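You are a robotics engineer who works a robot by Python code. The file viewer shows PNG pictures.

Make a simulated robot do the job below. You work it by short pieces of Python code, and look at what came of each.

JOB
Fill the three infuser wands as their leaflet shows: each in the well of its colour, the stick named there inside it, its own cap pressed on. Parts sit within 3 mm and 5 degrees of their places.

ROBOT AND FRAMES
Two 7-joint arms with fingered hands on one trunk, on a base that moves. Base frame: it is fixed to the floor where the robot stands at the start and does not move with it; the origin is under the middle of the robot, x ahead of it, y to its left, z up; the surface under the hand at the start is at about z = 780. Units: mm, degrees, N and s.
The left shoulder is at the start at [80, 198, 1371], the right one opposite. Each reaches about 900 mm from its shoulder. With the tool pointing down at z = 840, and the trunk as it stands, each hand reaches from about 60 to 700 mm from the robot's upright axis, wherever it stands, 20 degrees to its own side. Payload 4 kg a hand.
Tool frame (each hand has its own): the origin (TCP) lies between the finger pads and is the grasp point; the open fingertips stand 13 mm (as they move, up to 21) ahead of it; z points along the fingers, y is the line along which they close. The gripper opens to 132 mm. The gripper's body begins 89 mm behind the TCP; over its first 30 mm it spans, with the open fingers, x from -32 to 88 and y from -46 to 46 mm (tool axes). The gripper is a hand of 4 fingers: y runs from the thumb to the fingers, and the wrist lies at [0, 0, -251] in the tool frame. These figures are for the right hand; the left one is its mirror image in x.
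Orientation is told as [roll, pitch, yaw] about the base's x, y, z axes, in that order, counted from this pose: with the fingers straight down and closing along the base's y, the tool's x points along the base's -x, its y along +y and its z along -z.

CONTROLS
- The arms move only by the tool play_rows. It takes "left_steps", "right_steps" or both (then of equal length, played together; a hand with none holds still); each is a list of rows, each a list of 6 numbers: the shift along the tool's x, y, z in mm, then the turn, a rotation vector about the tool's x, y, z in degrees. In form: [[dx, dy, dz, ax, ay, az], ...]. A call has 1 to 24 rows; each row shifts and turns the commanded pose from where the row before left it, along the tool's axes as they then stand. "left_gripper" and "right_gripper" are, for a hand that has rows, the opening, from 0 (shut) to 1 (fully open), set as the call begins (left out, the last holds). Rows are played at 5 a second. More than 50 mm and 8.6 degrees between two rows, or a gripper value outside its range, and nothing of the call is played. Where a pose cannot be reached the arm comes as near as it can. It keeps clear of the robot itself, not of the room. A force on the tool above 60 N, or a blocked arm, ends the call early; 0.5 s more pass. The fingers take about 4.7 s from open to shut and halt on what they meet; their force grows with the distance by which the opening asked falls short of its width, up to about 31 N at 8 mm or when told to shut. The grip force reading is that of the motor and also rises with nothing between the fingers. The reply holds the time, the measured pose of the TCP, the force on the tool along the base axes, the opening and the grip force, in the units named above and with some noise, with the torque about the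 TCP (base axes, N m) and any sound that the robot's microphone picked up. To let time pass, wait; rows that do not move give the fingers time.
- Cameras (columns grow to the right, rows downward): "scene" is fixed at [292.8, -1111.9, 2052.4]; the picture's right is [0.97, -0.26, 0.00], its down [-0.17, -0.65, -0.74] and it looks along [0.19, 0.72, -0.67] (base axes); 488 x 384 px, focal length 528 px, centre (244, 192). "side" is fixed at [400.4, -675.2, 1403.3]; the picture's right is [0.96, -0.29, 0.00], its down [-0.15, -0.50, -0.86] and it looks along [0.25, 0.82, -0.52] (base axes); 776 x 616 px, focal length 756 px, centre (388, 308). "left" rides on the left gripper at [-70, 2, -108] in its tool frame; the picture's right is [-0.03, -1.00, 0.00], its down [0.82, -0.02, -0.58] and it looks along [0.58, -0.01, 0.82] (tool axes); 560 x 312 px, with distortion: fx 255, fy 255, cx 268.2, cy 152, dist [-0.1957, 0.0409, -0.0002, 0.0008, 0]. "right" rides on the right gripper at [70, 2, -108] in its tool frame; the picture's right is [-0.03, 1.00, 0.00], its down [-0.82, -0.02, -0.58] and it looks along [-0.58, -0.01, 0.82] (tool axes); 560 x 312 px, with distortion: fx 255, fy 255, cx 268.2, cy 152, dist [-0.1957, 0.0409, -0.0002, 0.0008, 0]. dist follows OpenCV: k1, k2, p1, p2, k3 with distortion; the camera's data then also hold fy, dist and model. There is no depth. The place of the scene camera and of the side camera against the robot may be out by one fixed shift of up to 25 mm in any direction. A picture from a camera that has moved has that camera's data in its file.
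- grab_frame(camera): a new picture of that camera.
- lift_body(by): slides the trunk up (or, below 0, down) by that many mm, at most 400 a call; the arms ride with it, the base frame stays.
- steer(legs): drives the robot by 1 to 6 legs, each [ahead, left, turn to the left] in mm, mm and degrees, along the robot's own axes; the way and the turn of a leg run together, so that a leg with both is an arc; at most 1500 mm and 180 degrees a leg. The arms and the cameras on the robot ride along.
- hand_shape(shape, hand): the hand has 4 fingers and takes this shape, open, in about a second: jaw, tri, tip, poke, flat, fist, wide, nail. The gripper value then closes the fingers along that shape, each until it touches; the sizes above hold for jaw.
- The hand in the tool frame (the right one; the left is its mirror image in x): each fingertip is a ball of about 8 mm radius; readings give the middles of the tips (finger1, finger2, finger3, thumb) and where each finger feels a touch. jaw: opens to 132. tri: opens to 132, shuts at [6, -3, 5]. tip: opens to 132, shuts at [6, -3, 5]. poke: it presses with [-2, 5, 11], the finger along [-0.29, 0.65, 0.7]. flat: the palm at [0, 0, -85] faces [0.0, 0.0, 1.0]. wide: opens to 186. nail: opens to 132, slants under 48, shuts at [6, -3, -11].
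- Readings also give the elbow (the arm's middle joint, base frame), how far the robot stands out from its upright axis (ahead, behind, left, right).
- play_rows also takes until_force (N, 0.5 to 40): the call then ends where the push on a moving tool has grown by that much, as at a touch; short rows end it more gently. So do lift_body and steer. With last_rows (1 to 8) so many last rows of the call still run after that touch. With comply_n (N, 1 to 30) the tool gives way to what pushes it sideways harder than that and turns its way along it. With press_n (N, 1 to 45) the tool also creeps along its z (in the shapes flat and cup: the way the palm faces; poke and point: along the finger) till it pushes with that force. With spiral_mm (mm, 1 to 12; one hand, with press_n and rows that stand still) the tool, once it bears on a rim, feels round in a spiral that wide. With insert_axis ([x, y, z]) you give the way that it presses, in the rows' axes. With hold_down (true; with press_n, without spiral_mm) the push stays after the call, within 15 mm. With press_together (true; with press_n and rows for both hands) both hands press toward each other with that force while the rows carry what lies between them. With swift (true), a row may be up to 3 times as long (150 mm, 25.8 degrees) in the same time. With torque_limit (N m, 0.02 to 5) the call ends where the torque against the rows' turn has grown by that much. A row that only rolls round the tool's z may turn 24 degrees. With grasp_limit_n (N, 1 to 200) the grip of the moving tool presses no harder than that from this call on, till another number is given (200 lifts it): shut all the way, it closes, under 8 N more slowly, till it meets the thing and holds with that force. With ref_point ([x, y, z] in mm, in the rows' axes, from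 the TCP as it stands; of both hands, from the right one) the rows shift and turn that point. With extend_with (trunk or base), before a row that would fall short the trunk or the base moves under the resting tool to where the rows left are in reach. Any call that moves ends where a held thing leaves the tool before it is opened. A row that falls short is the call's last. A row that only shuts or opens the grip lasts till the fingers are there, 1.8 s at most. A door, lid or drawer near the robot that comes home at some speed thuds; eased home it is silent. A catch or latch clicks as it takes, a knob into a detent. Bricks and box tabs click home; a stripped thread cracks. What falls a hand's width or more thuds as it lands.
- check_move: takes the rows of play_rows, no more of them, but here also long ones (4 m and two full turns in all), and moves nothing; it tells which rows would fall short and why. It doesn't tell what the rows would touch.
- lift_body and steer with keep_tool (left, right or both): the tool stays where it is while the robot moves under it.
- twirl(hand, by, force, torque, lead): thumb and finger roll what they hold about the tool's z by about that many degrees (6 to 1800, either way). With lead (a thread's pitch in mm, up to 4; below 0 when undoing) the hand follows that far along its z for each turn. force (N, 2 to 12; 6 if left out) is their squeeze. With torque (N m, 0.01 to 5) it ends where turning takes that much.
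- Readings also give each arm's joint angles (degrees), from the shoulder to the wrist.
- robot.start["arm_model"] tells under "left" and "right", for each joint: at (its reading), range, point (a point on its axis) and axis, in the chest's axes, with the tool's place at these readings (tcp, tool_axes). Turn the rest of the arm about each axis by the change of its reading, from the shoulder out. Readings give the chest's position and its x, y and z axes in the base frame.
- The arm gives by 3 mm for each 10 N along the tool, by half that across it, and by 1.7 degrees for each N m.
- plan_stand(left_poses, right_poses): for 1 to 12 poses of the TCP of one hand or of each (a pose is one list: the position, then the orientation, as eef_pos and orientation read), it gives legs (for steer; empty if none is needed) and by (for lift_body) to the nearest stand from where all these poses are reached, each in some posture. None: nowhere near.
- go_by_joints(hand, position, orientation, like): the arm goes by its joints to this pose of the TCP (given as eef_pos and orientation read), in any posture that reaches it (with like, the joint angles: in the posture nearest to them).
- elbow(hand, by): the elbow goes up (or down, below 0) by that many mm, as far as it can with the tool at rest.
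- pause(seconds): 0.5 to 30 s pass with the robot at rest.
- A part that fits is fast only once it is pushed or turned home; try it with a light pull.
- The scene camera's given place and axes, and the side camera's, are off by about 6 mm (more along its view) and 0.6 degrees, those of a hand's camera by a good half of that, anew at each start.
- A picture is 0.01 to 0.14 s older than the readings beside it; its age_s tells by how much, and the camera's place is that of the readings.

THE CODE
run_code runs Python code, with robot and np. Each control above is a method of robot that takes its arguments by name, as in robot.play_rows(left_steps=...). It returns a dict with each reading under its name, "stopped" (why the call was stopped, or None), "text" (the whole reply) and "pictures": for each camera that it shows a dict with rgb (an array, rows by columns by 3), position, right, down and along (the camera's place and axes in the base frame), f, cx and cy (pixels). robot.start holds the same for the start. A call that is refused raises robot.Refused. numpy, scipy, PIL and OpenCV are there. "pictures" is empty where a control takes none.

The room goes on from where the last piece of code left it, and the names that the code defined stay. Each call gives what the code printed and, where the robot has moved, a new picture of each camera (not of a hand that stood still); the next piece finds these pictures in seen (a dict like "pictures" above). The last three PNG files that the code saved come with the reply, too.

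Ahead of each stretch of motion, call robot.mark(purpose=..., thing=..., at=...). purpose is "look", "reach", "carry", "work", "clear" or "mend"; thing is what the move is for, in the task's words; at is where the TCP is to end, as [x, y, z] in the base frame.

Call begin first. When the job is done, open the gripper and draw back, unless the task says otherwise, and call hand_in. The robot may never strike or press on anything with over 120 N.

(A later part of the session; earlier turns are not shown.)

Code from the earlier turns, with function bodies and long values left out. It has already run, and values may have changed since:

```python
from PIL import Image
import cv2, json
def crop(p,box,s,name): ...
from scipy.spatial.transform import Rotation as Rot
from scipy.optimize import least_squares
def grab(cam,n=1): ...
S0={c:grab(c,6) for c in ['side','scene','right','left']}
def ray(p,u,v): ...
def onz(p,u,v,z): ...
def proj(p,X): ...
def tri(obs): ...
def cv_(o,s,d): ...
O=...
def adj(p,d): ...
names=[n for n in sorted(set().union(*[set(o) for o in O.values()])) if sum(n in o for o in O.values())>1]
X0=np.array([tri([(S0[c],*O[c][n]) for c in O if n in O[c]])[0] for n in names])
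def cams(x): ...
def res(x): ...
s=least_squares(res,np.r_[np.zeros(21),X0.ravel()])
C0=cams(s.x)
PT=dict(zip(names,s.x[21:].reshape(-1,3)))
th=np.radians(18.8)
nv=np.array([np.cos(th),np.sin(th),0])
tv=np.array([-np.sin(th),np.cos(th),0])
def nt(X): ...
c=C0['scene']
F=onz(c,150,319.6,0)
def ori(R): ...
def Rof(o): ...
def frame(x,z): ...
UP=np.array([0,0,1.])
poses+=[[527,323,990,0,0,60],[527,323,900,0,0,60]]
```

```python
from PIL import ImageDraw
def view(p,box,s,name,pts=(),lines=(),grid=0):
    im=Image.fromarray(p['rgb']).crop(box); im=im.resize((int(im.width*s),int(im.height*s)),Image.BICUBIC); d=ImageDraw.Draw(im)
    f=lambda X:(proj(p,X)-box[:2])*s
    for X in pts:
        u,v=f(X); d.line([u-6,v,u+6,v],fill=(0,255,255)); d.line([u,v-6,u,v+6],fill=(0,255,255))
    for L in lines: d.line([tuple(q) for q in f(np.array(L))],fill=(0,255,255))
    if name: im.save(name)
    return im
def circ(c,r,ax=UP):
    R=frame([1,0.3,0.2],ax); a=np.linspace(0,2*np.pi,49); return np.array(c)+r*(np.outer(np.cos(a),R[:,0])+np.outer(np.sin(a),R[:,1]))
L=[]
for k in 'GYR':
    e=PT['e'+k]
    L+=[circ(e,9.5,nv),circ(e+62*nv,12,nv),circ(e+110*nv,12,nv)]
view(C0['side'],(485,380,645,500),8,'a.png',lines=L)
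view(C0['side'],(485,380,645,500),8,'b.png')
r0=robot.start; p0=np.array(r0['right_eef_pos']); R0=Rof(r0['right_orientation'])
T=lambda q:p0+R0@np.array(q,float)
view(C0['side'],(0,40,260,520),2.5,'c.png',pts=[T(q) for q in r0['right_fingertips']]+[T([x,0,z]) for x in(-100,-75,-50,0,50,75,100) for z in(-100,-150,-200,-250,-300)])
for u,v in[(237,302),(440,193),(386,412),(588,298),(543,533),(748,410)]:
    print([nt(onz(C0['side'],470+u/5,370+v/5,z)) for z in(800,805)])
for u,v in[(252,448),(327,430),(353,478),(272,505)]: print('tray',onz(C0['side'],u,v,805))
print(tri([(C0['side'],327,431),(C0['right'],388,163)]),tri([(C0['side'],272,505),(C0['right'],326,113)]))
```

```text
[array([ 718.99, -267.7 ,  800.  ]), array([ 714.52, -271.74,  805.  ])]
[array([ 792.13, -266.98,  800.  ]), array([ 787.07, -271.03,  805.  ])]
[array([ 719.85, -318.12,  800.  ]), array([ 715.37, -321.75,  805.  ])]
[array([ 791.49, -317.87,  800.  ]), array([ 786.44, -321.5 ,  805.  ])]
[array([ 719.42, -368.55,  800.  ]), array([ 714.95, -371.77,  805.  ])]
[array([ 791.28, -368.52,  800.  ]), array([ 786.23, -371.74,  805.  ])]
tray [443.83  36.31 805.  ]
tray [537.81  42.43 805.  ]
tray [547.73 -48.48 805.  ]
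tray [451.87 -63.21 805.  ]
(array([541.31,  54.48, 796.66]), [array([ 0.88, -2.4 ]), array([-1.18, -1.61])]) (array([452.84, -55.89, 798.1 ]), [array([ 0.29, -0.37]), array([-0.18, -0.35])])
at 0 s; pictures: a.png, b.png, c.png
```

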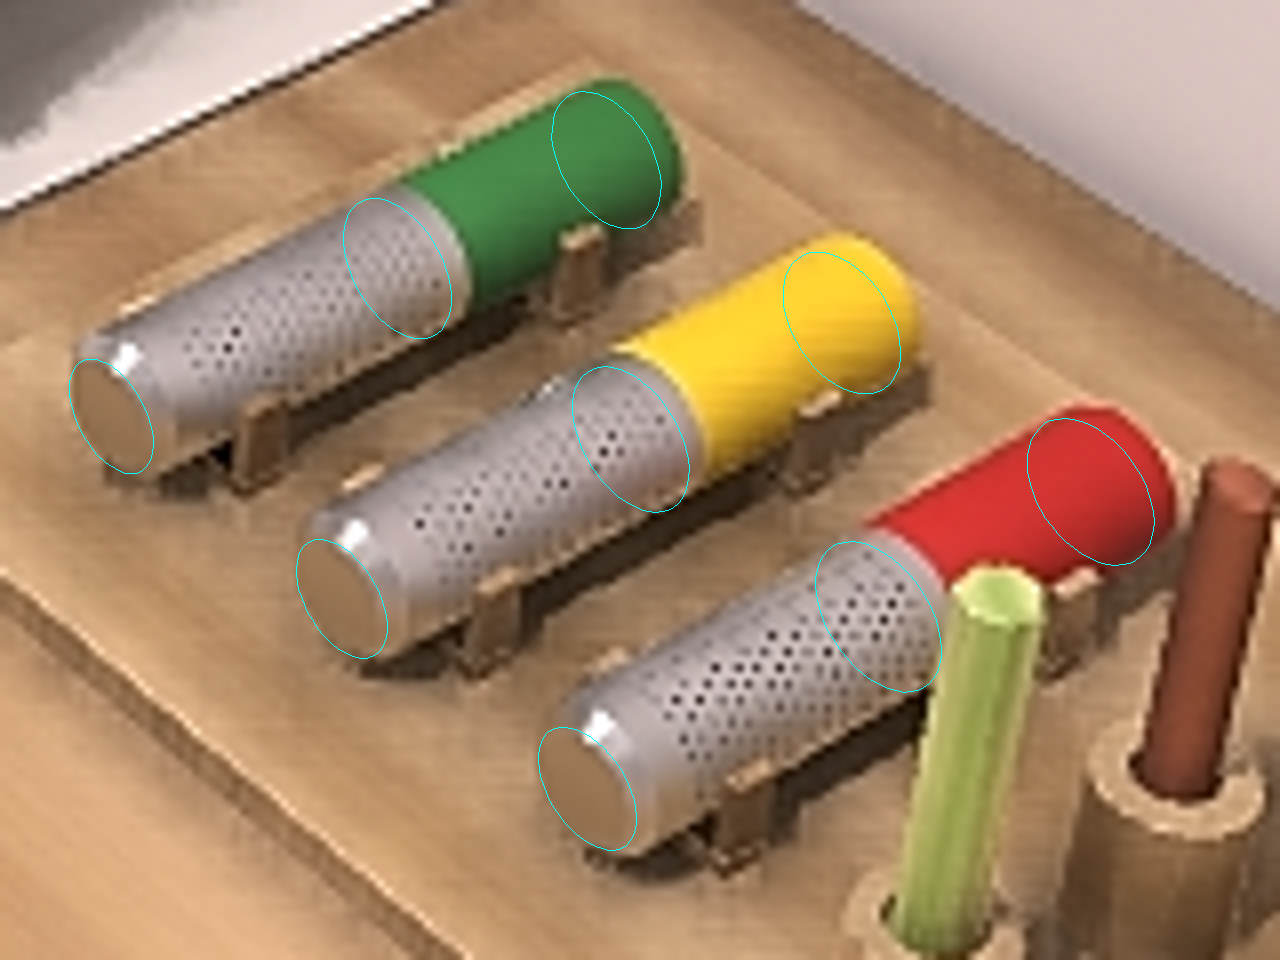

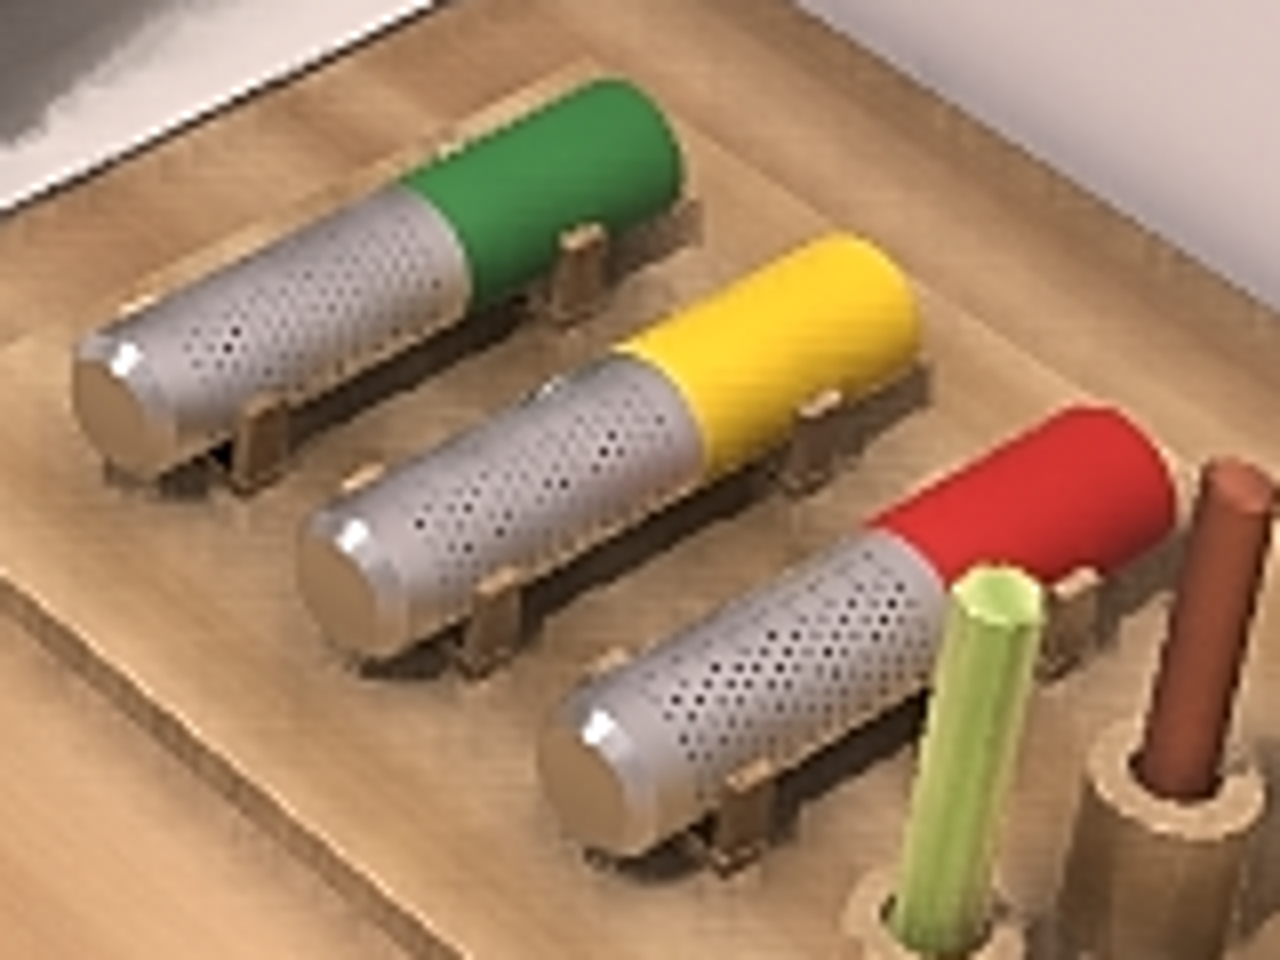

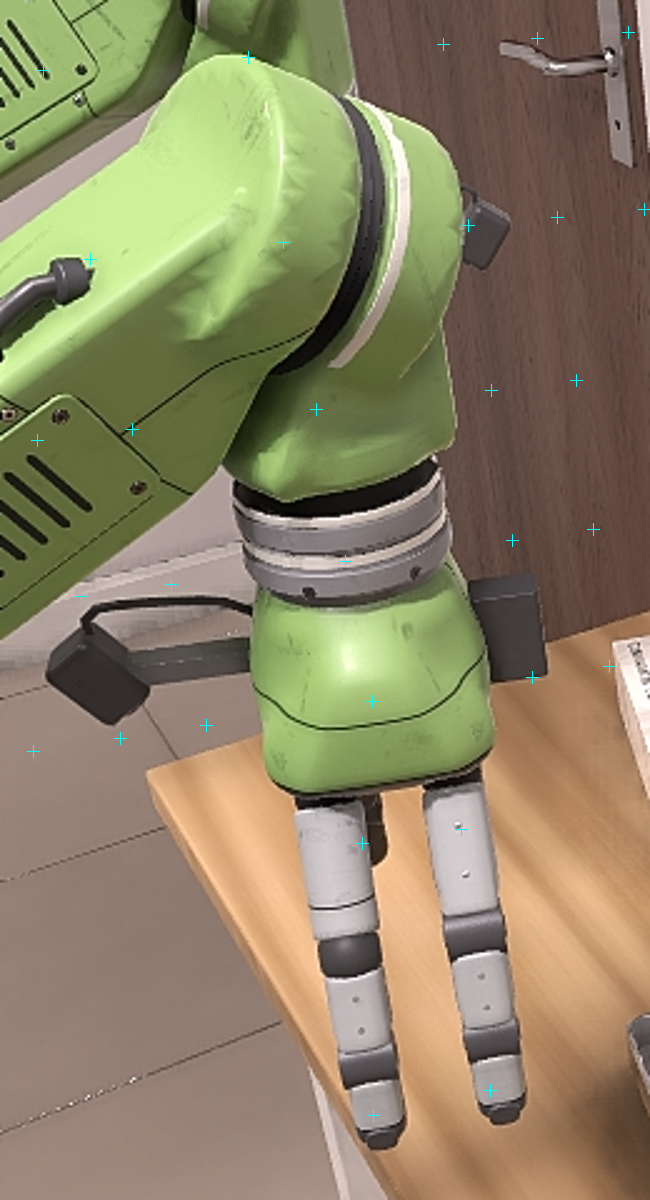

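```python
AM=robot.start['arm_model']
def fk(h,q):
    m=AM[h]; R=np.eye(3); t=np.zeros(3); pts=[]
    for i in range(7):
        p=np.array(m['point'][i]); a=np.array(m['axis'][i]); a=a/np.linalg.norm(a)
        pts.append(R@p+t)
        Ri=cv2.Rodrigues(a*np.radians(q[i]-m['at'][i]))[0]
        t=t+R@(p-Ri@p); R=R@Ri
    return R@np.array(m['tcp'])+t, R@np.array(m['tool_axes']).T, np.array(pts)
def Rz(a): return Rot.from_euler('z',a,degrees=True).as_matrix()
def ik(h,p,R,ch,q0,w=0.02):
    cp,cR=ch; pl=cR.T@(np.array(p)-cp); Rl=cR.T@R; rg=np.array(AM[h]['range'])
    def f(q):
        a,b,_=fk(h,q); return np.r_[a-pl,Rot.from_matrix(b@Rl.T).as_rotvec()*300,w*(q-q0)]
    s=least_squares(f,np.clip(q0,rg[:,0]+.01,rg[:,1]-.01),bounds=(rg[:,0],rg[:,1]))
    return s.x,np.linalg.norm(s.fun[:6]),fk(h,s.x)[2]@cR.T+cp
def stand(n0,t0,phi,z): return (n0*nv+t0*tv+z*UP,Rz(18.8+phi))
def az(a): return np.array([np.cos(np.radians(a)),np.sin(np.radians(a)),0])
def Rpick(tilt): t=np.radians(tilt); return frame(nv,-UP*np.cos(t)-nv*np.sin(t))
def Rplace(a,tilt): t=np.radians(tilt); return frame(UP,az(a)*np.cos(t)-UP*np.sin(t))
def Rdown(yaw): return Rof([0,0,yaw])
qs=np.array(robot.start['right_joint angles'])
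for ch in [stand(65,-200,45,1271)]:
    print('chest',ch[0],'shoulder',ch[0]+ch[1]@[80,-198,0])
    q0=np.array([50,0,50,70,140,110,-125.])
    for k in 'RYG':
        q,e,pts=ik('right',PT['e'+k]+62*nv+5*UP,Rpick(6),ch,q0);print('pick',k,q,round(e,1),pts[3])
    for a in(0,20,40,60,80,100):
      for k in 'RY':
        q2,e,pts=ik('right',PT['w'+k]+35*UP,Rplace(a,6),ch,q);print('place',a,k,q2,round(e,1),pts[3],pts[5])
    for n in['sY','sG','cG','cR']:
        q,e,pts=ik('right',PT[n]-5*UP,Rdown(18),ch,qs);print(n,q,round(e,1),pts[3])
    for k in 'RY':
      for z in (915,1020):
        q,e,pts=ik('right',[*PT['w'+k][:2],z],Rdown(50),ch,qs);print(k,z,q,round(e,1),pts[3])
```

```text
chest [ 125.99 -168.38 1271.  ] shoulder [ 338.96 -184.02 1271.  ]
pick R [  52.94   21.32   37.77   36.75  133.82  127.34 -143.37] 0.0 [ 557.85 -142.57 1059.42]
pick Y [  47.69   19.33   39.21   38.2   133.37  128.91 -139.04] 0.0 [ 547.32 -124.32 1055.86]
pick G [  42.17   19.52   38.58   38.93  133.66  129.39 -133.73] 0.0 [ 540.6  -104.46 1054.79]
place 0 R [-33.09  36.87   4.04  28.74  59.53 115.74 -17.55] 0.0 [ 309.66   51.63 1033.63] [276.89 323.35 893.98]
place 0 Y [-34.5   -0.81  25.73  57.8   55.95 120.41 -32.99] 0.0 [323.63 -84.6  966.15] [280.59 210.45 891.97]
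place 20 R [-32.45   6.78  19.94  55.52  67.64  90.15 -20.16] 0.0 [324.34 -57.85 970.64] [291.96 237.92 893.96]
place 20 Y [-34.03 -16.96  25.19  77.68  67.66  92.58 -24.78] 0.0 [ 336.79 -174.03  949.45] [295.67 124.99 891.97]
place 40 R [-26.68  -7.95  19.15  75.53  79.37  58.88 -16.54] 0.0 [ 337.87 -139.86  947.1 ] [335.36 162.76 893.96]
place 40 Y [-26.01 -27.55  18.97  94.24  78.75  57.98 -14.94] 0.0 [ 338.02 -251.73  950.76] [339.06  49.85 891.98]
place 60 R [-13.89 -11.15   7.96  91.9  100.21  21.15 -19.75] 0.1 [ 337.   -190.32  936.68] [401.86 106.98 894.02]
place 60 Y [ -5.55 -24.98  -0.43 110.93  97.29  10.92 -11.91] 0.1 [ 299.29 -288.    951.68] [405.58  -5.92 892.12]
place 80 R [  2.8  -39.13  75.48  34.69 129.1  -26.11 -30.04] 0.1 [ 349.15 -164.96 1026.97] [483.39  77.3  893.91]
place 80 Y [ 18.78 -58.37  73.91  54.28 118.82 -42.7  -14.93] 0.1 [ 293.42 -229.52 1030.89] [487.07 -35.61 891.92]
place 100 R [ 15.33 -25.56  76.7   16.66 116.38 -61.09  -7.04] 0.0 [ 391.85 -124.13 1042.37] [570.17  77.3  893.91]
place 100 Y [ 31.5  -45.39  82.15  31.1  115.31 -79.31   1.  ] 0.0 [ 346.44 -179.5  1040.21] [573.87 -35.62 891.92]
sY [ 58.48  31.17  31.68  38.57 135.04 126.73  32.39] 0.0 [ 589.91 -161.3  1082.94]
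sG [ 61.27   0.93  57.1   53.09 122.55 144.53  17.11] 0.0 [ 502.28 -177.47 1044.89]
cG [ 62.05  31.02  27.13  36.83 140.89 116.73  34.68] 0.0 [ 586.3  -177.13 1069.27]
cR [ 67.39   4.12  47.15  51.17 133.99 128.39  22.44] 0.0 [ 503.46 -195.06 1026.68]
R 915 [ -5.83  27.2   39.05  45.34 121.74 145.62  51.37] 0.0 [ 423.48   44.99 1087.3 ]
R 1020 [ -5.83  31.19  57.37  29.48 105.7  164.    35.33] 0.0 [ 427.2    55.06 1159.45]
Y 915 [ -0.25  -4.47  66.59  55.38 107.69 161.87  31.75] 0.0 [ 404.82  -47.82 1057.13]
Y 1020 [ -0.25  -1.29  95.    24.79 105.69 164.    29.75] 11.9 [ 408.85  -39.55 1150.18]
at 0 s; pictures: none, as the robot has not moved
```

```python
for u,v in[(600,843),(650,850),(690,875),(720,915),(730,950),(765,1150)]:
    X=onz(C0['scene'],u/5,150+v/5,255); print(X,np.linalg.norm(X[:2]))
def foot(c,h,z=0):
    P=np.array([[235,225,0],[235,-225,0],[-275,-225,0],[-275,225,0],[235,225,0]]); P=np.vstack([np.linspace(P[i],P[i+1],10) for i in range(4)])
    return P@Rz(h).T+[c[0],c[1],z]
cc=58*nv-200*tv; print(cc)
view(S0['left'],(0,0,560,312),2,'a.png',lines=[foot(cc,63.8),foot([0,0],0,255)])
view(C0['scene'],(0,0,488,384),2,'b.png',lines=[foot(cc,63.8,255),foot([0,0],0,255)])
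for i in range(4):
    r=robot.grab_frame(camera='right'); print([k for k in r], r['pictures']['right']['position'],r['pictures']['right']['along']*100)
print(r['text'])
```

```text
[147.76 212.98 255.  ] 259.2195675327985
[186.1  195.73 255.  ] 270.07785584947084
[214.48 163.63 255.  ] 269.7740039080024
[232.99 120.36 255.  ] 262.2447920375824
[236.54  86.72 255.  ] 251.93322067366634
[239.66 -87.66 255.  ] 255.19258118622398
[ 119.36 -170.64    0.  ]
['stopped', 'text', 'taken', 'pictures'] [ 296.4 -129.2 1112.9] [ 57.63  -1.38 -81.71]
['stopped', 'text', 'taken', 'pictures'] [ 296.4 -129.2 1112.9] [ 57.63  -1.38 -81.71]
['stopped', 'text', 'taken', 'pictures'] [ 296.4 -129.2 1112.9] [ 57.63  -1.38 -81.71]
['stopped', 'text', 'taken', 'pictures'] [ 296.4 -129.2 1112.9] [ 57.63  -1.38 -81.71]
taken
at 0 s; pictures: a.png, b.png
```

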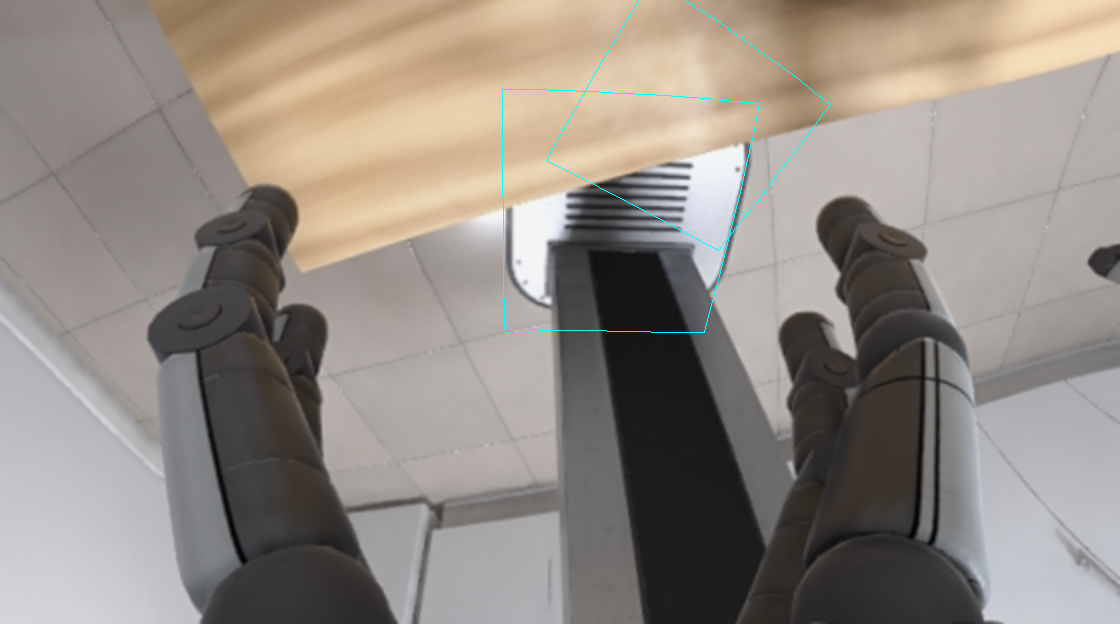

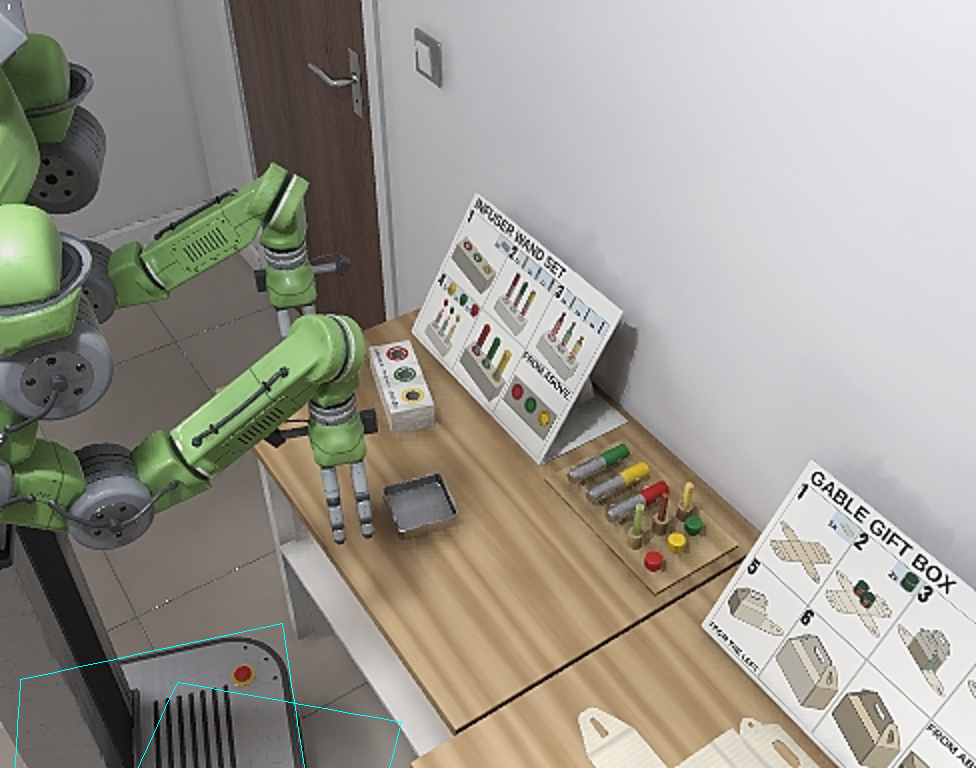

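```python
LOG=[]
def show(r,full=False):
    global ST
    ST=r; LOG.append({k:v for k,v in r.items() if k!='pictures'})
    if full: print(r['text']); return
    known=set(robot.start)
    print('t',r['time_s'],'stop',r['stopped'],'| pos',r['right_eef_pos'],r['right_orientation'],'F',r['right_wrist_force'],'T',r['right_torque'],'w',r['right_grip_width'],'f',r['right_finger_force'],'q',r['right_joint angles'],'chest',r['chest position'],{k:v for k,v in r.items() if k not in known})
robot.mark(purpose='reach',thing='red infuser wand',at=[835,-93,806])
t_=np.radians(63.8); V=np.array([[np.sin(t_),-(1-np.cos(t_))],[1-np.cos(t_),np.sin(t_)]])/t_
al=np.linalg.solve(V,cc[:2]); print(al)
r=robot.steer(legs=[[float(al[0]),float(al[1]),63.8]]); show(r,True)
```

```text
[  11.76 -219.09]
time_s: 3.4
left_eef_pos: [122.6, 218.8, 1029.1]
left_orientation: [0.1, 0.1, 63.2]
left_wrist_force: [0.4, -0.6, 0.6]
left_torque: [-0.02, 0.01, -0.02]
left_grip_width: 132.0
left_finger_force: 0.1
left_shape: jaw
left_fingertips: [[-17.8, 73.8, 4.7], [18.2, 74.4, 4.6], [17.6, -74.0, 5.3], [-18.0, -73.9, 4.2]]
left_joint angles: [-5.7, -59.3, 95.2, 82.2, 105.8, 163.9, -158.5]
left_elbow: [-33.7, -21.7, 1171.2]
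right_eef_pos: [399.8, 97.2, 1002.9]
right_orientation: [0.0, 0.1, 63.0]
right_wrist_force: [-0.1, 0.9, 0.2]
right_torque: [0.02, 0.0, 0.0]
right_grip_width: 131.9
right_finger_force: 0.1
right_shape: jaw
right_fingertips: [[18.2, 74.3, 4.7], [-18.2, 73.8, 5.4], [-17.4, -74.2, 4.2], [18.4, -74.2, 4.9]]
right_joint angles: [-12.9, -47.2, 83.8, 81.5, 105.8, 163.9, 28.7]
right_elbow: [331.1, -183.9, 1143.1]
trunk travel left (down, up): [-780.0, 60.0]
robot x, y, heading: [114.1, -172.7, 63.2]
stands out: [444.0, 275.0, 275.0, 289.0]
chest position: [116.2, -168.1, 1370.9]
chest axes: [[0.4531, 0.8915, -0.0006], [-0.8915, 0.4531, -0.0005], [-0.0002, 0.0008, 1.0]]
at 3 s; pictures: scene, right, left, side
```

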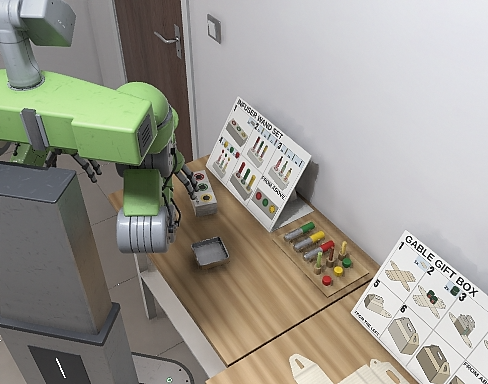

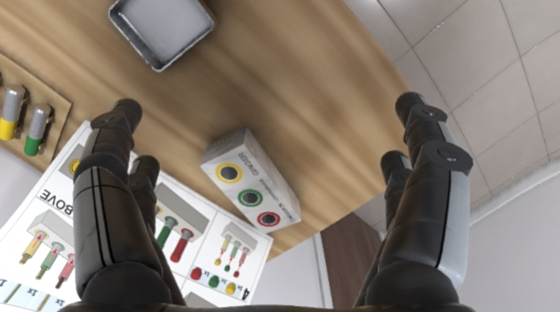

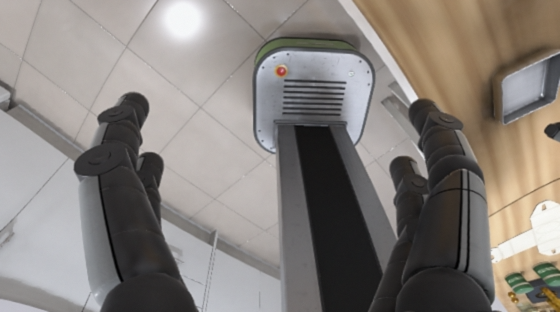

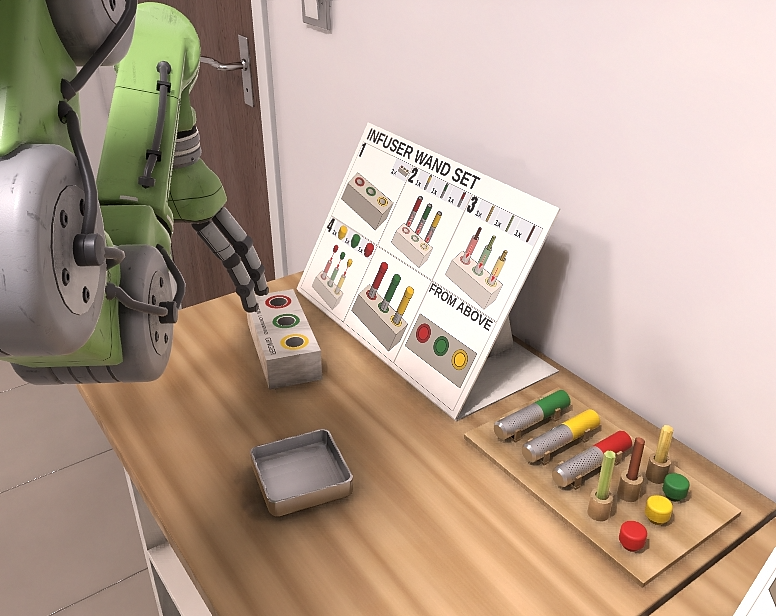

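```python
V1=grab('right',5)
def pose(r=None):
    r=r or ST; return np.array(r['right_eef_pos']),Rof(r['right_orientation'])
for rr,p in[(robot.start,S0['right']),(ST,V1)]:
    a,R=pose(rr); print(R.T@(p['position']-a),100*R.T@p['right'],100*R.T@p['along'])
crop(V1,(190,115,320,245),8,'a.png')
crop(V1,(0,40,290,312),4,'b.png')
def rows_between(p0,R0,p1,R1):
    return [*map(float,R0.T@(p1-p0)),*map(float,Rot.from_matrix(R0.T@R1).as_rotvec(degrees=True))]
from scipy.interpolate import PchipInterpolator, CubicSpline
from scipy.spatial.transform import Slerp
def path(way,step=40,ang=7.5,ease=True):
    # way: list of (p,R); smooth positions, slerp rotation
    d=[max(np.linalg.norm(b[0]-a[0])/step,np.degrees(Rot.from_matrix(a[1].T@b[1]).magnitude())/ang,1e-3) for a,b in zip(way,way[1:])]
    s=np.r_[0,np.cumsum(d)]; n=int(np.ceil(s[-1]))
    w=np.ones(n)
    if ease and n>=3: w=np.r_[.5,np.ones(n-1),.5]
    u=np.minimum(np.cumsum(w)/w.sum()*s[-1],s[-1])
    Pp=PchipInterpolator(s,np.array([a[0] for a in way]))(u); Rr=Slerp(s,Rot.from_matrix([a[1] for a in way]))(u).as_matrix()
    return [way[0]]+list(zip(Pp,Rr))
def torows(ps): return [rows_between(*a,*b) for a,b in zip(ps,ps[1:])]
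def chest(): return np.array(ST['chest position']),np.array(ST['chest axes']).T
def sim(ps,dz=0,q=None,every=2):
    q=np.array(ST['right_joint angles']) if q is None else q; c=chest(); c=(c[0]+dz*UP,c[1])
    for i,(p,R) in enumerate(ps):
        q,e,pts=ik('right',p,R,c,q)
        if i%every==0 or i==len(ps)-1: print(i,nt(p).round(),'cam',nt(p+R@[93,0,-125]).round(),'wr',nt(pts[5]).round(),'el',nt(pts[3]).round(),q.round(),round(e,1))
    return q
p,R=pose(); p=p-60*UP
g=PT['eR']+62*nv
ps=path([(p,R),(560*nv-250*tv+950*UP,Rdown(120)),(g*[1,1,0]-25*nv+925*UP,Rpick(4))])
sim(ps,-60)
```

```text
[  70.29    3.6  -110.58] [-2.55 99.97 -0.12] [-57.77  -1.38  81.61]
[  69.3     1.26 -108.88] [-2.37 99.97 -0.01] [-57.72  -1.36  81.65]
0 [410. -37. 943.] cam [ 343. -102. 1068.] wr [ 410.  -37. 1194.] el [ 254. -277. 1083.] [-13. -47.  84.  81. 106. 164.  29.] 0.0
2 [439. -87. 946.] cam [ 386. -163. 1071.] wr [ 440.  -87. 1197.] el [ 239. -295. 1093.] [ -2. -55.  88.  84. 111. 159.  12.] 0.0
4 [ 478. -150.  948.] cam [ 445. -237. 1073.] wr [ 478. -150. 1200.] el [ 225. -298. 1107.] [ 14. -62.  93.  83. 117. 152. -12.] 0.0
6 [ 515. -203.  950.] cam [ 504. -296. 1075.] wr [ 515. -203. 1201.] el [ 234. -288. 1110.] [ 27. -59.  95.  78. 117. 151. -39.] 0.0
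8 [ 551. -243.  950.] cam [ 564. -335. 1075.] wr [ 551. -243. 1201.] el [ 261. -282. 1110.] [ 37. -51.  95.  71. 117. 151. -63.] 0.0
10 [ 588. -270.  949.] cam [ 624. -357. 1074.] wr [ 590. -272. 1201.] el [ 295. -282. 1114.] [ 42. -42.  95.  60. 119. 150. -82.] 0.0
12 [ 623. -295.  947.] cam [ 680. -371. 1070.] wr [ 628. -298. 1198.] el [ 330. -286. 1124.] [ 46. -31.  94.  48. 122. 147. -97.] 0.0
14 [ 656. -316.  943.] cam [ 732. -377. 1065.] wr [ 665. -320. 1194.] el [ 365. -293. 1133.] [  49.  -19.   91.   37.  124.  143. -112.] 0.0
16 [ 687. -335.  938.] cam [ 777. -375. 1058.] wr [ 699. -338. 1189.] el [ 397. -301. 1142.] [  51.   -8.   85.   29.  127.  139. -125.] 0.0
18 [ 715. -349.  931.] cam [ 814. -367. 1050.] wr [ 731. -351. 1182.] el [ 428. -308. 1152.] [  52.    3.   78.   22.  130.  134. -137.] 0.0
20 [ 735. -357.  925.] cam [ 837. -357. 1043.] wr [ 753. -357. 1176.] el [ 449. -312. 1159.] [  53.   10.   72.   17.  132.  131. -146.] 0.0
at 3 s; pictures: a.png, b.png
```

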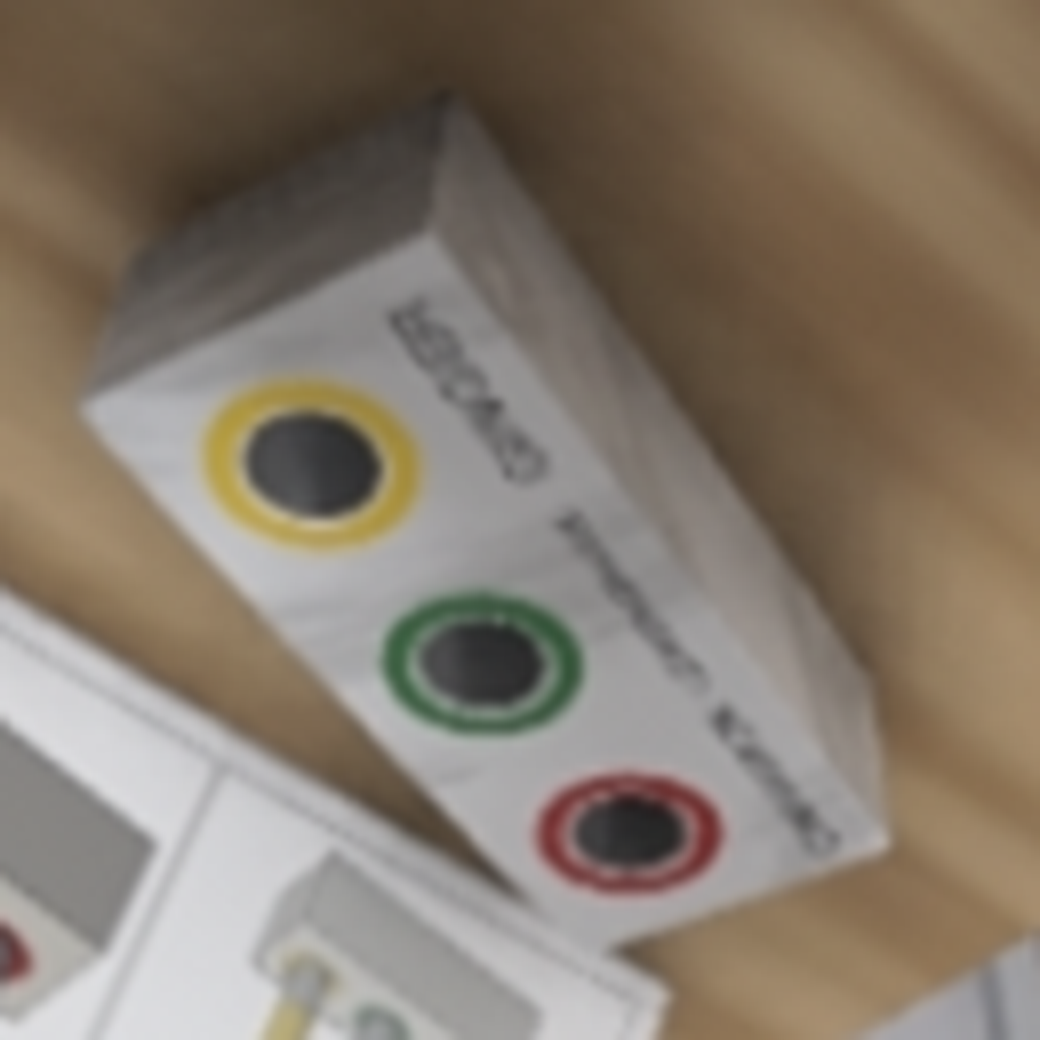

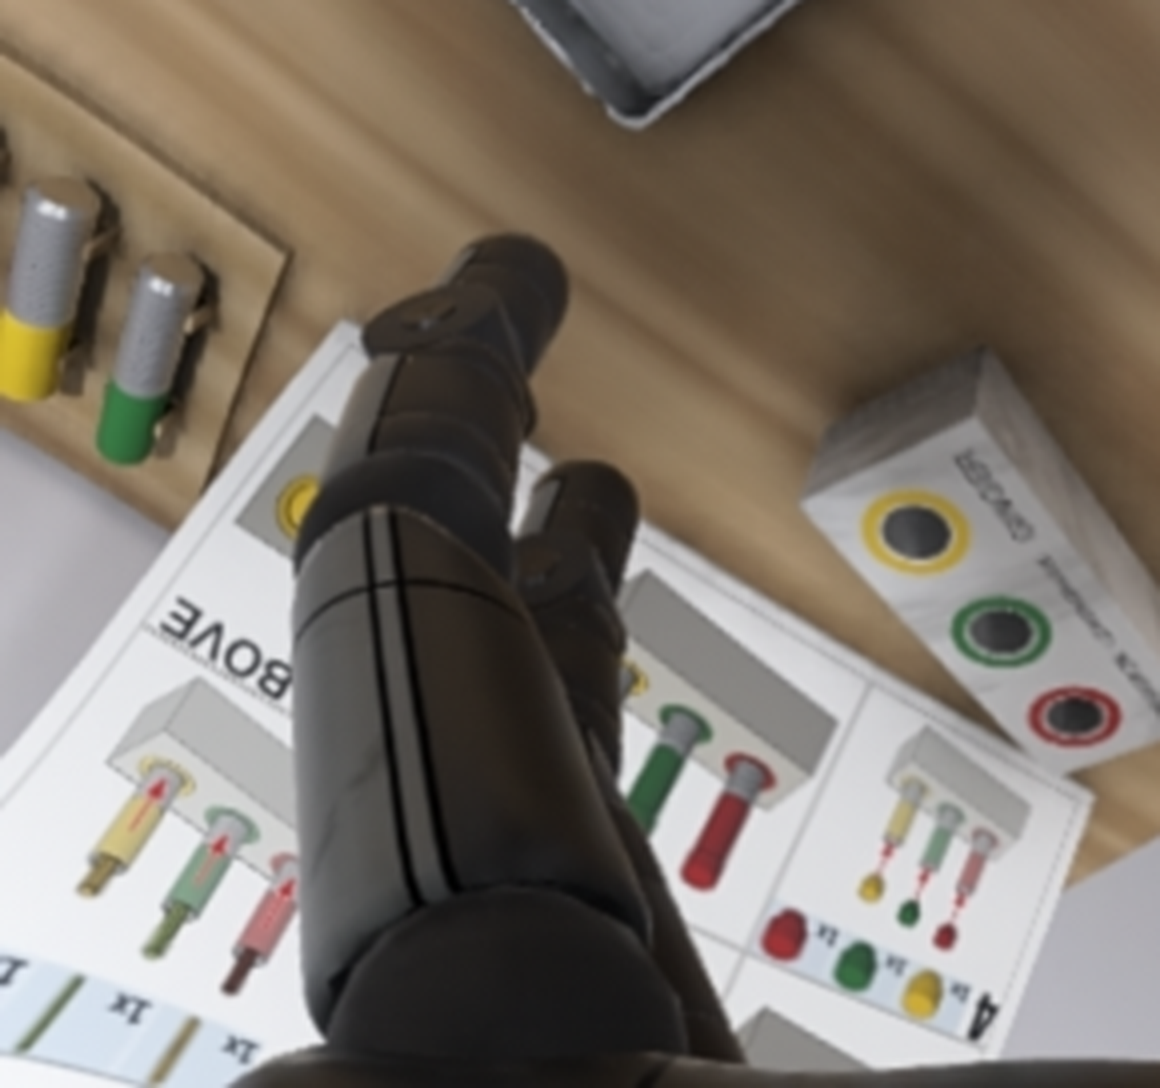

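```python
O1={**cv_((190,115),8,dict(wY=(312,464),wG=(482,663),wR=(629,832),t4=(432,233),t3=(80,407),t1=(888,846),u4=(452,86))),**cv_((0,40),4,dict(b0=(287,256),l3=(340,319),l4=(1094,797),eG=(172,267),eY=(65,192)))}
robot.mark(purpose='reach',thing='red infuser wand',at=[835,-93,806])
r=robot.lift_body(by=-60); show(r)
CMD=(np.mean([np.array(LOG[0]['right_eef_pos'])-60*UP,LOG[1]['right_eef_pos']],0),Rof(np.mean([LOG[0]['right_orientation'],LOG[1]['right_orientation']],0)))
ps=path([CMD,(580*nv-230*tv+945*UP,Rdown(120)),(740*nv-345*tv+915*UP,Rpick(4))])
print(robot.check_move(right_steps=torows(ps))['text'])
```

```text
t 4.7 stop None | pos [400.9, 96.2, 942.3] [0.0, 0.1, 63.0] F [-0.5, -0.2, 0.0] T [0.0, 0.02, 0.03] w 131.9 f 0.0 q [-12.9, -46.6, 82.6, 82.0, 106.0, 163.7, 28.9] chest [117.4, -167.9, 1312.9] {}
right hand would fall short: row 4, 5, 6, 7, 8, 9, 10, 11, 12, 13, 14, 15, 16, 17, 18, 19, 20 (row 4: the arm would meet the robot's body; short by 33.0 mm and 7.0 degrees; another posture of the arm reaches the last pose; with extend_with the robot looks for a place from which the rows are in reach)
right fingertips at the last pose, as now bent (base frame): [[852.0, -154.0, 910.0], [818.0, -165.0, 912.0], [771.0, -25.0, 912.0], [805.0, -13.0, 910.0]]
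at 5 s; pictures: scene, right, left, side
```

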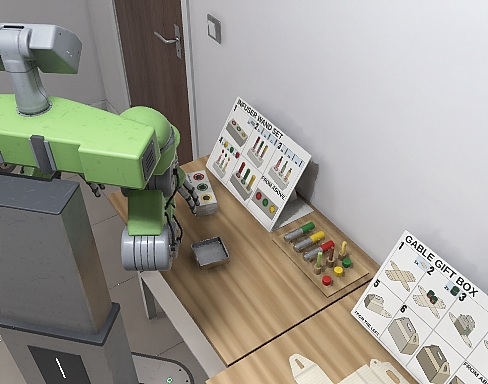

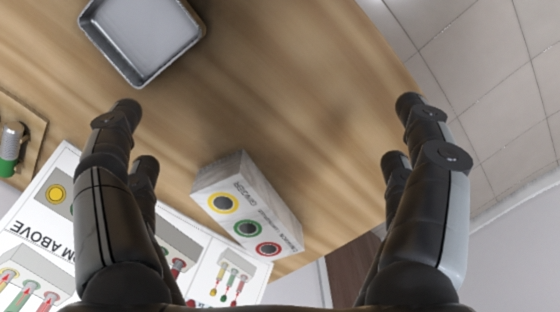

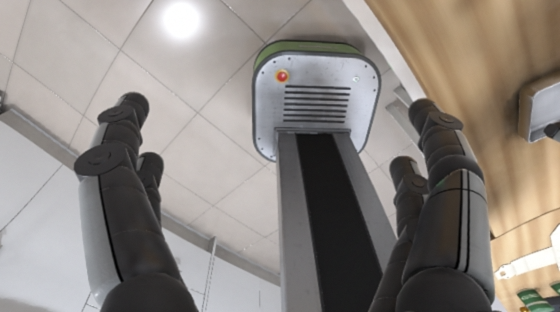

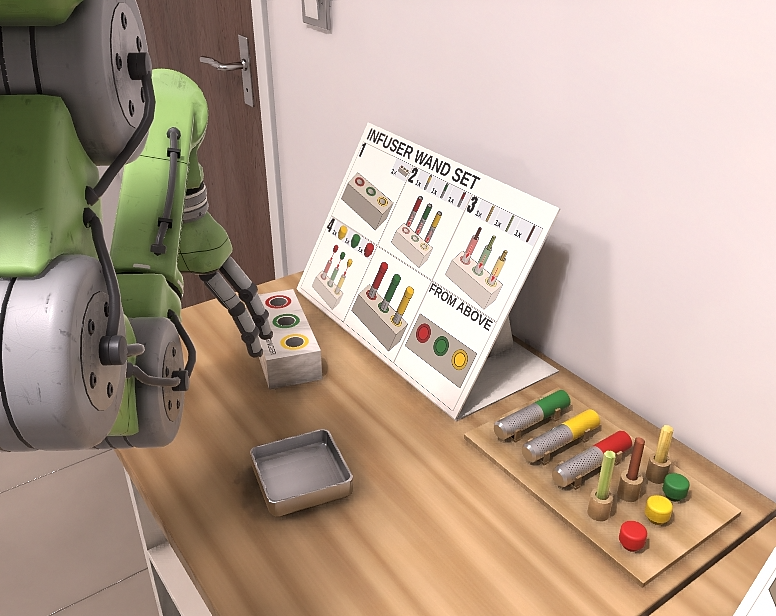

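```python
V2=grab('right',5)
a,R=pose(); print(R.T@(V2['position']-a),V1['position'],V2['position'])
def NT(n,t,z): return n*nv+t*tv+z*UP
for way in ([CMD,(NT(540,-60,935),Rdown(85)),(NT(650,-220,930),Rdown(135)),(NT(740,-345,915),Rpick(4))],
            [CMD,(NT(570,-60,935),Rdown(85)),(NT(680,-250,930),Rdown(135)),(NT(740,-345,915),Rpick(4))]):
    ps=path(way); print(len(ps),robot.check_move(right_steps=torows(ps))['text'])
sim(ps)
```

```text
[  70.6     1.84 -109.28] [ 367.3   36.2 1111.9] [ 367.3   34.3 1051.7]
21 every row is in reach
right fingertips at the last pose, as now bent (base frame): [[852.0, -153.0, 910.0], [818.0, -165.0, 912.0], [771.0, -25.0, 912.0], [805.0, -13.0, 910.0]]
22 every row is in reach
right fingertips at the last pose, as now bent (base frame): [[852.0, -154.0, 909.0], [818.0, -165.0, 912.0], [771.0, -25.0, 912.0], [805.0, -14.0, 909.0]]
0 [410. -37. 943.] cam [ 344. -102. 1068.] wr [ 411.  -37. 1194.] el [ 255. -278. 1083.] [-13. -46.  83.  82. 106. 164.  29.] 0.0
2 [476. -39. 939.] cam [ 419. -112. 1064.] wr [ 476.  -39. 1191.] el [ 280. -252. 1087.] [ -3. -37.  83.  71. 111. 158.  16.] 0.0
4 [549. -53. 936.] cam [ 506. -136. 1061.] wr [ 549.  -53. 1187.] el [ 317. -232. 1094.] [  7. -26.  81.  60. 116. 152.   1.] 0.0
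6 [602. -83. 934.] cam [ 579. -173. 1059.] wr [ 602.  -83. 1185.] el [ 345. -230. 1103.] [ 14. -19.  80.  52. 121. 147. -15.] 0.0
8 [ 639. -144.  933.] cam [ 639. -237. 1058.] wr [ 639. -144. 1184.] el [ 358. -245. 1112.] [ 24. -19.  82.  46. 124. 143. -36.] 0.0
10 [ 664. -211.  931.] cam [ 687. -301. 1056.] wr [ 664. -211. 1183.] el [ 367. -263. 1121.] [ 34. -18.  85.  41. 127. 139. -58.] 0.0
12 [ 683. -256.  930.] cam [ 729. -337. 1054.] wr [ 684. -256. 1181.] el [ 382. -275. 1130.] [ 41. -14.  85.  35. 130. 135. -76.] 0.0
14 [ 702. -286.  927.] cam [ 768. -355. 1050.] wr [ 707. -288. 1178.] el [ 402. -285. 1140.] [ 45.  -7.  83.  28. 132. 133. -92.] 0.0
16 [ 718. -313.  924.] cam [ 801. -364. 1046.] wr [ 727. -315. 1175.] el [ 421. -295. 1150.] [  48.   -0.   80.   22.  133.  130. -108.] 0.0
18 [ 731. -333.  920.] cam [ 826. -363. 1040.] wr [ 744. -335. 1171.] el [ 439. -303. 1160.] [  50.    6.   77.   16.  135.  127. -123.] 0.0
20 [ 739. -344.  916.] cam [ 840. -350. 1035.] wr [ 756. -345. 1167.] el [ 451. -308. 1168.] [  51.   10.   74.   12.  136.  125. -137.] 0.0
21 [ 740. -345.  915.] cam [ 841. -345. 1033.] wr [ 758. -345. 1166.] el [ 453. -308. 1170.] [  51.   11.   74.   11.  136.  124. -141.] 0.0
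at 5 s; pictures: scene, side
```

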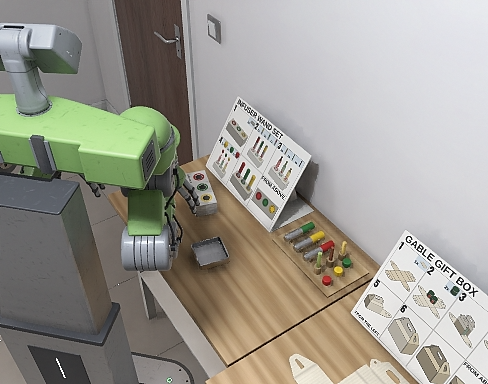

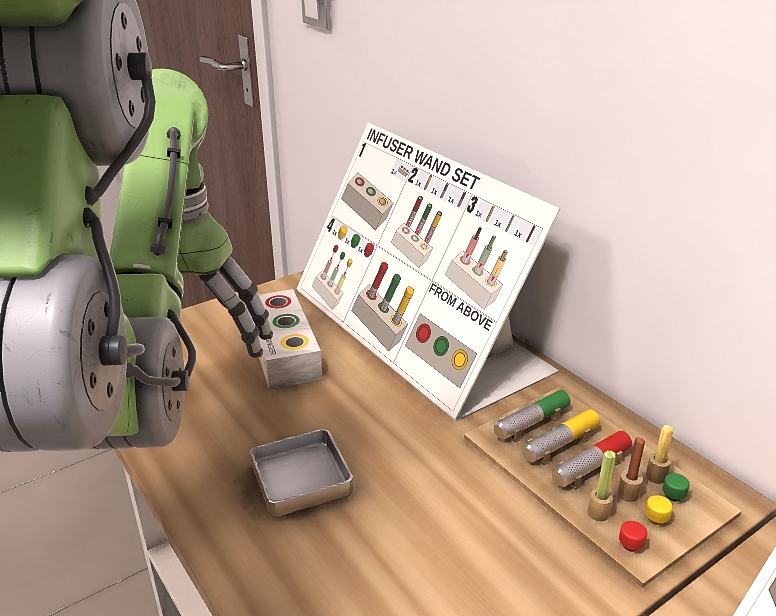

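```python
RES=[]
def go(way,step=40,ang=7.5,ease=True,grip=None,tail=0,check=True,**kw):
    global CMD
    ps=path([CMD]+list(way),step,ang,ease); rows=torows(ps)+[[0.]*6]*tail
    assert len(rows)<=24,len(rows)
    if check:
        t=robot.check_move(right_steps=rows)['text']
        if not t.startswith('every row'): print(t); raise Exception('short')
    if grip is not None: kw['right_gripper']=grip/132
    r=robot.play_rows(right_steps=rows,**kw); show(r)
    a,R=pose(r)
    if r['stopped']: CMD=(a,R)
    else:
        CMD=ps[-1]; d=np.r_[a-CMD[0],Rot.from_matrix(R@CMD[1].T).as_rotvec(degrees=True)]; RES.append(d); print('  resid',d)
    return r
r=go([(NT(540,-60,935),Rdown(85)),(NT(650,-220,930),Rdown(135)),(NT(740,-345,915),Rpick(4))],grip=34)
print(r['right_fingertips'])
V3=grab('right',5); W3=grab('side',4)
crop(V3,(0,0,560,312),2.6,'a.png'); crop(W3,(440,100,776,600),2.6,'b.png')
```

```text
t 9.7 stop None | pos [812.6, -87.9, 915.8] [0.1, -3.9, -161.4] F [-0.3, -0.6, -0.3] T [0.01, 0.0, 0.0] w 34.0 f 0.0 q [51.1, 10.3, 73.1, 14.8, 134.0, 127.5, -142.2] chest [118.9, -170.4, 1309.7] {"right joints allow a turn about the tool's z of": [340.0, -30.0]}
  resid [ 0.9   0.22  0.8  -0.06 -0.13 -0.19]
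[[17.6, 25.4, 4.9], [-17.7, 25.1, 6.0], [-19.0, -25.3, 5.3], [17.8, -24.9, 4.5]]
at 10 s; pictures: scene, right, side, a.png, b.png
```

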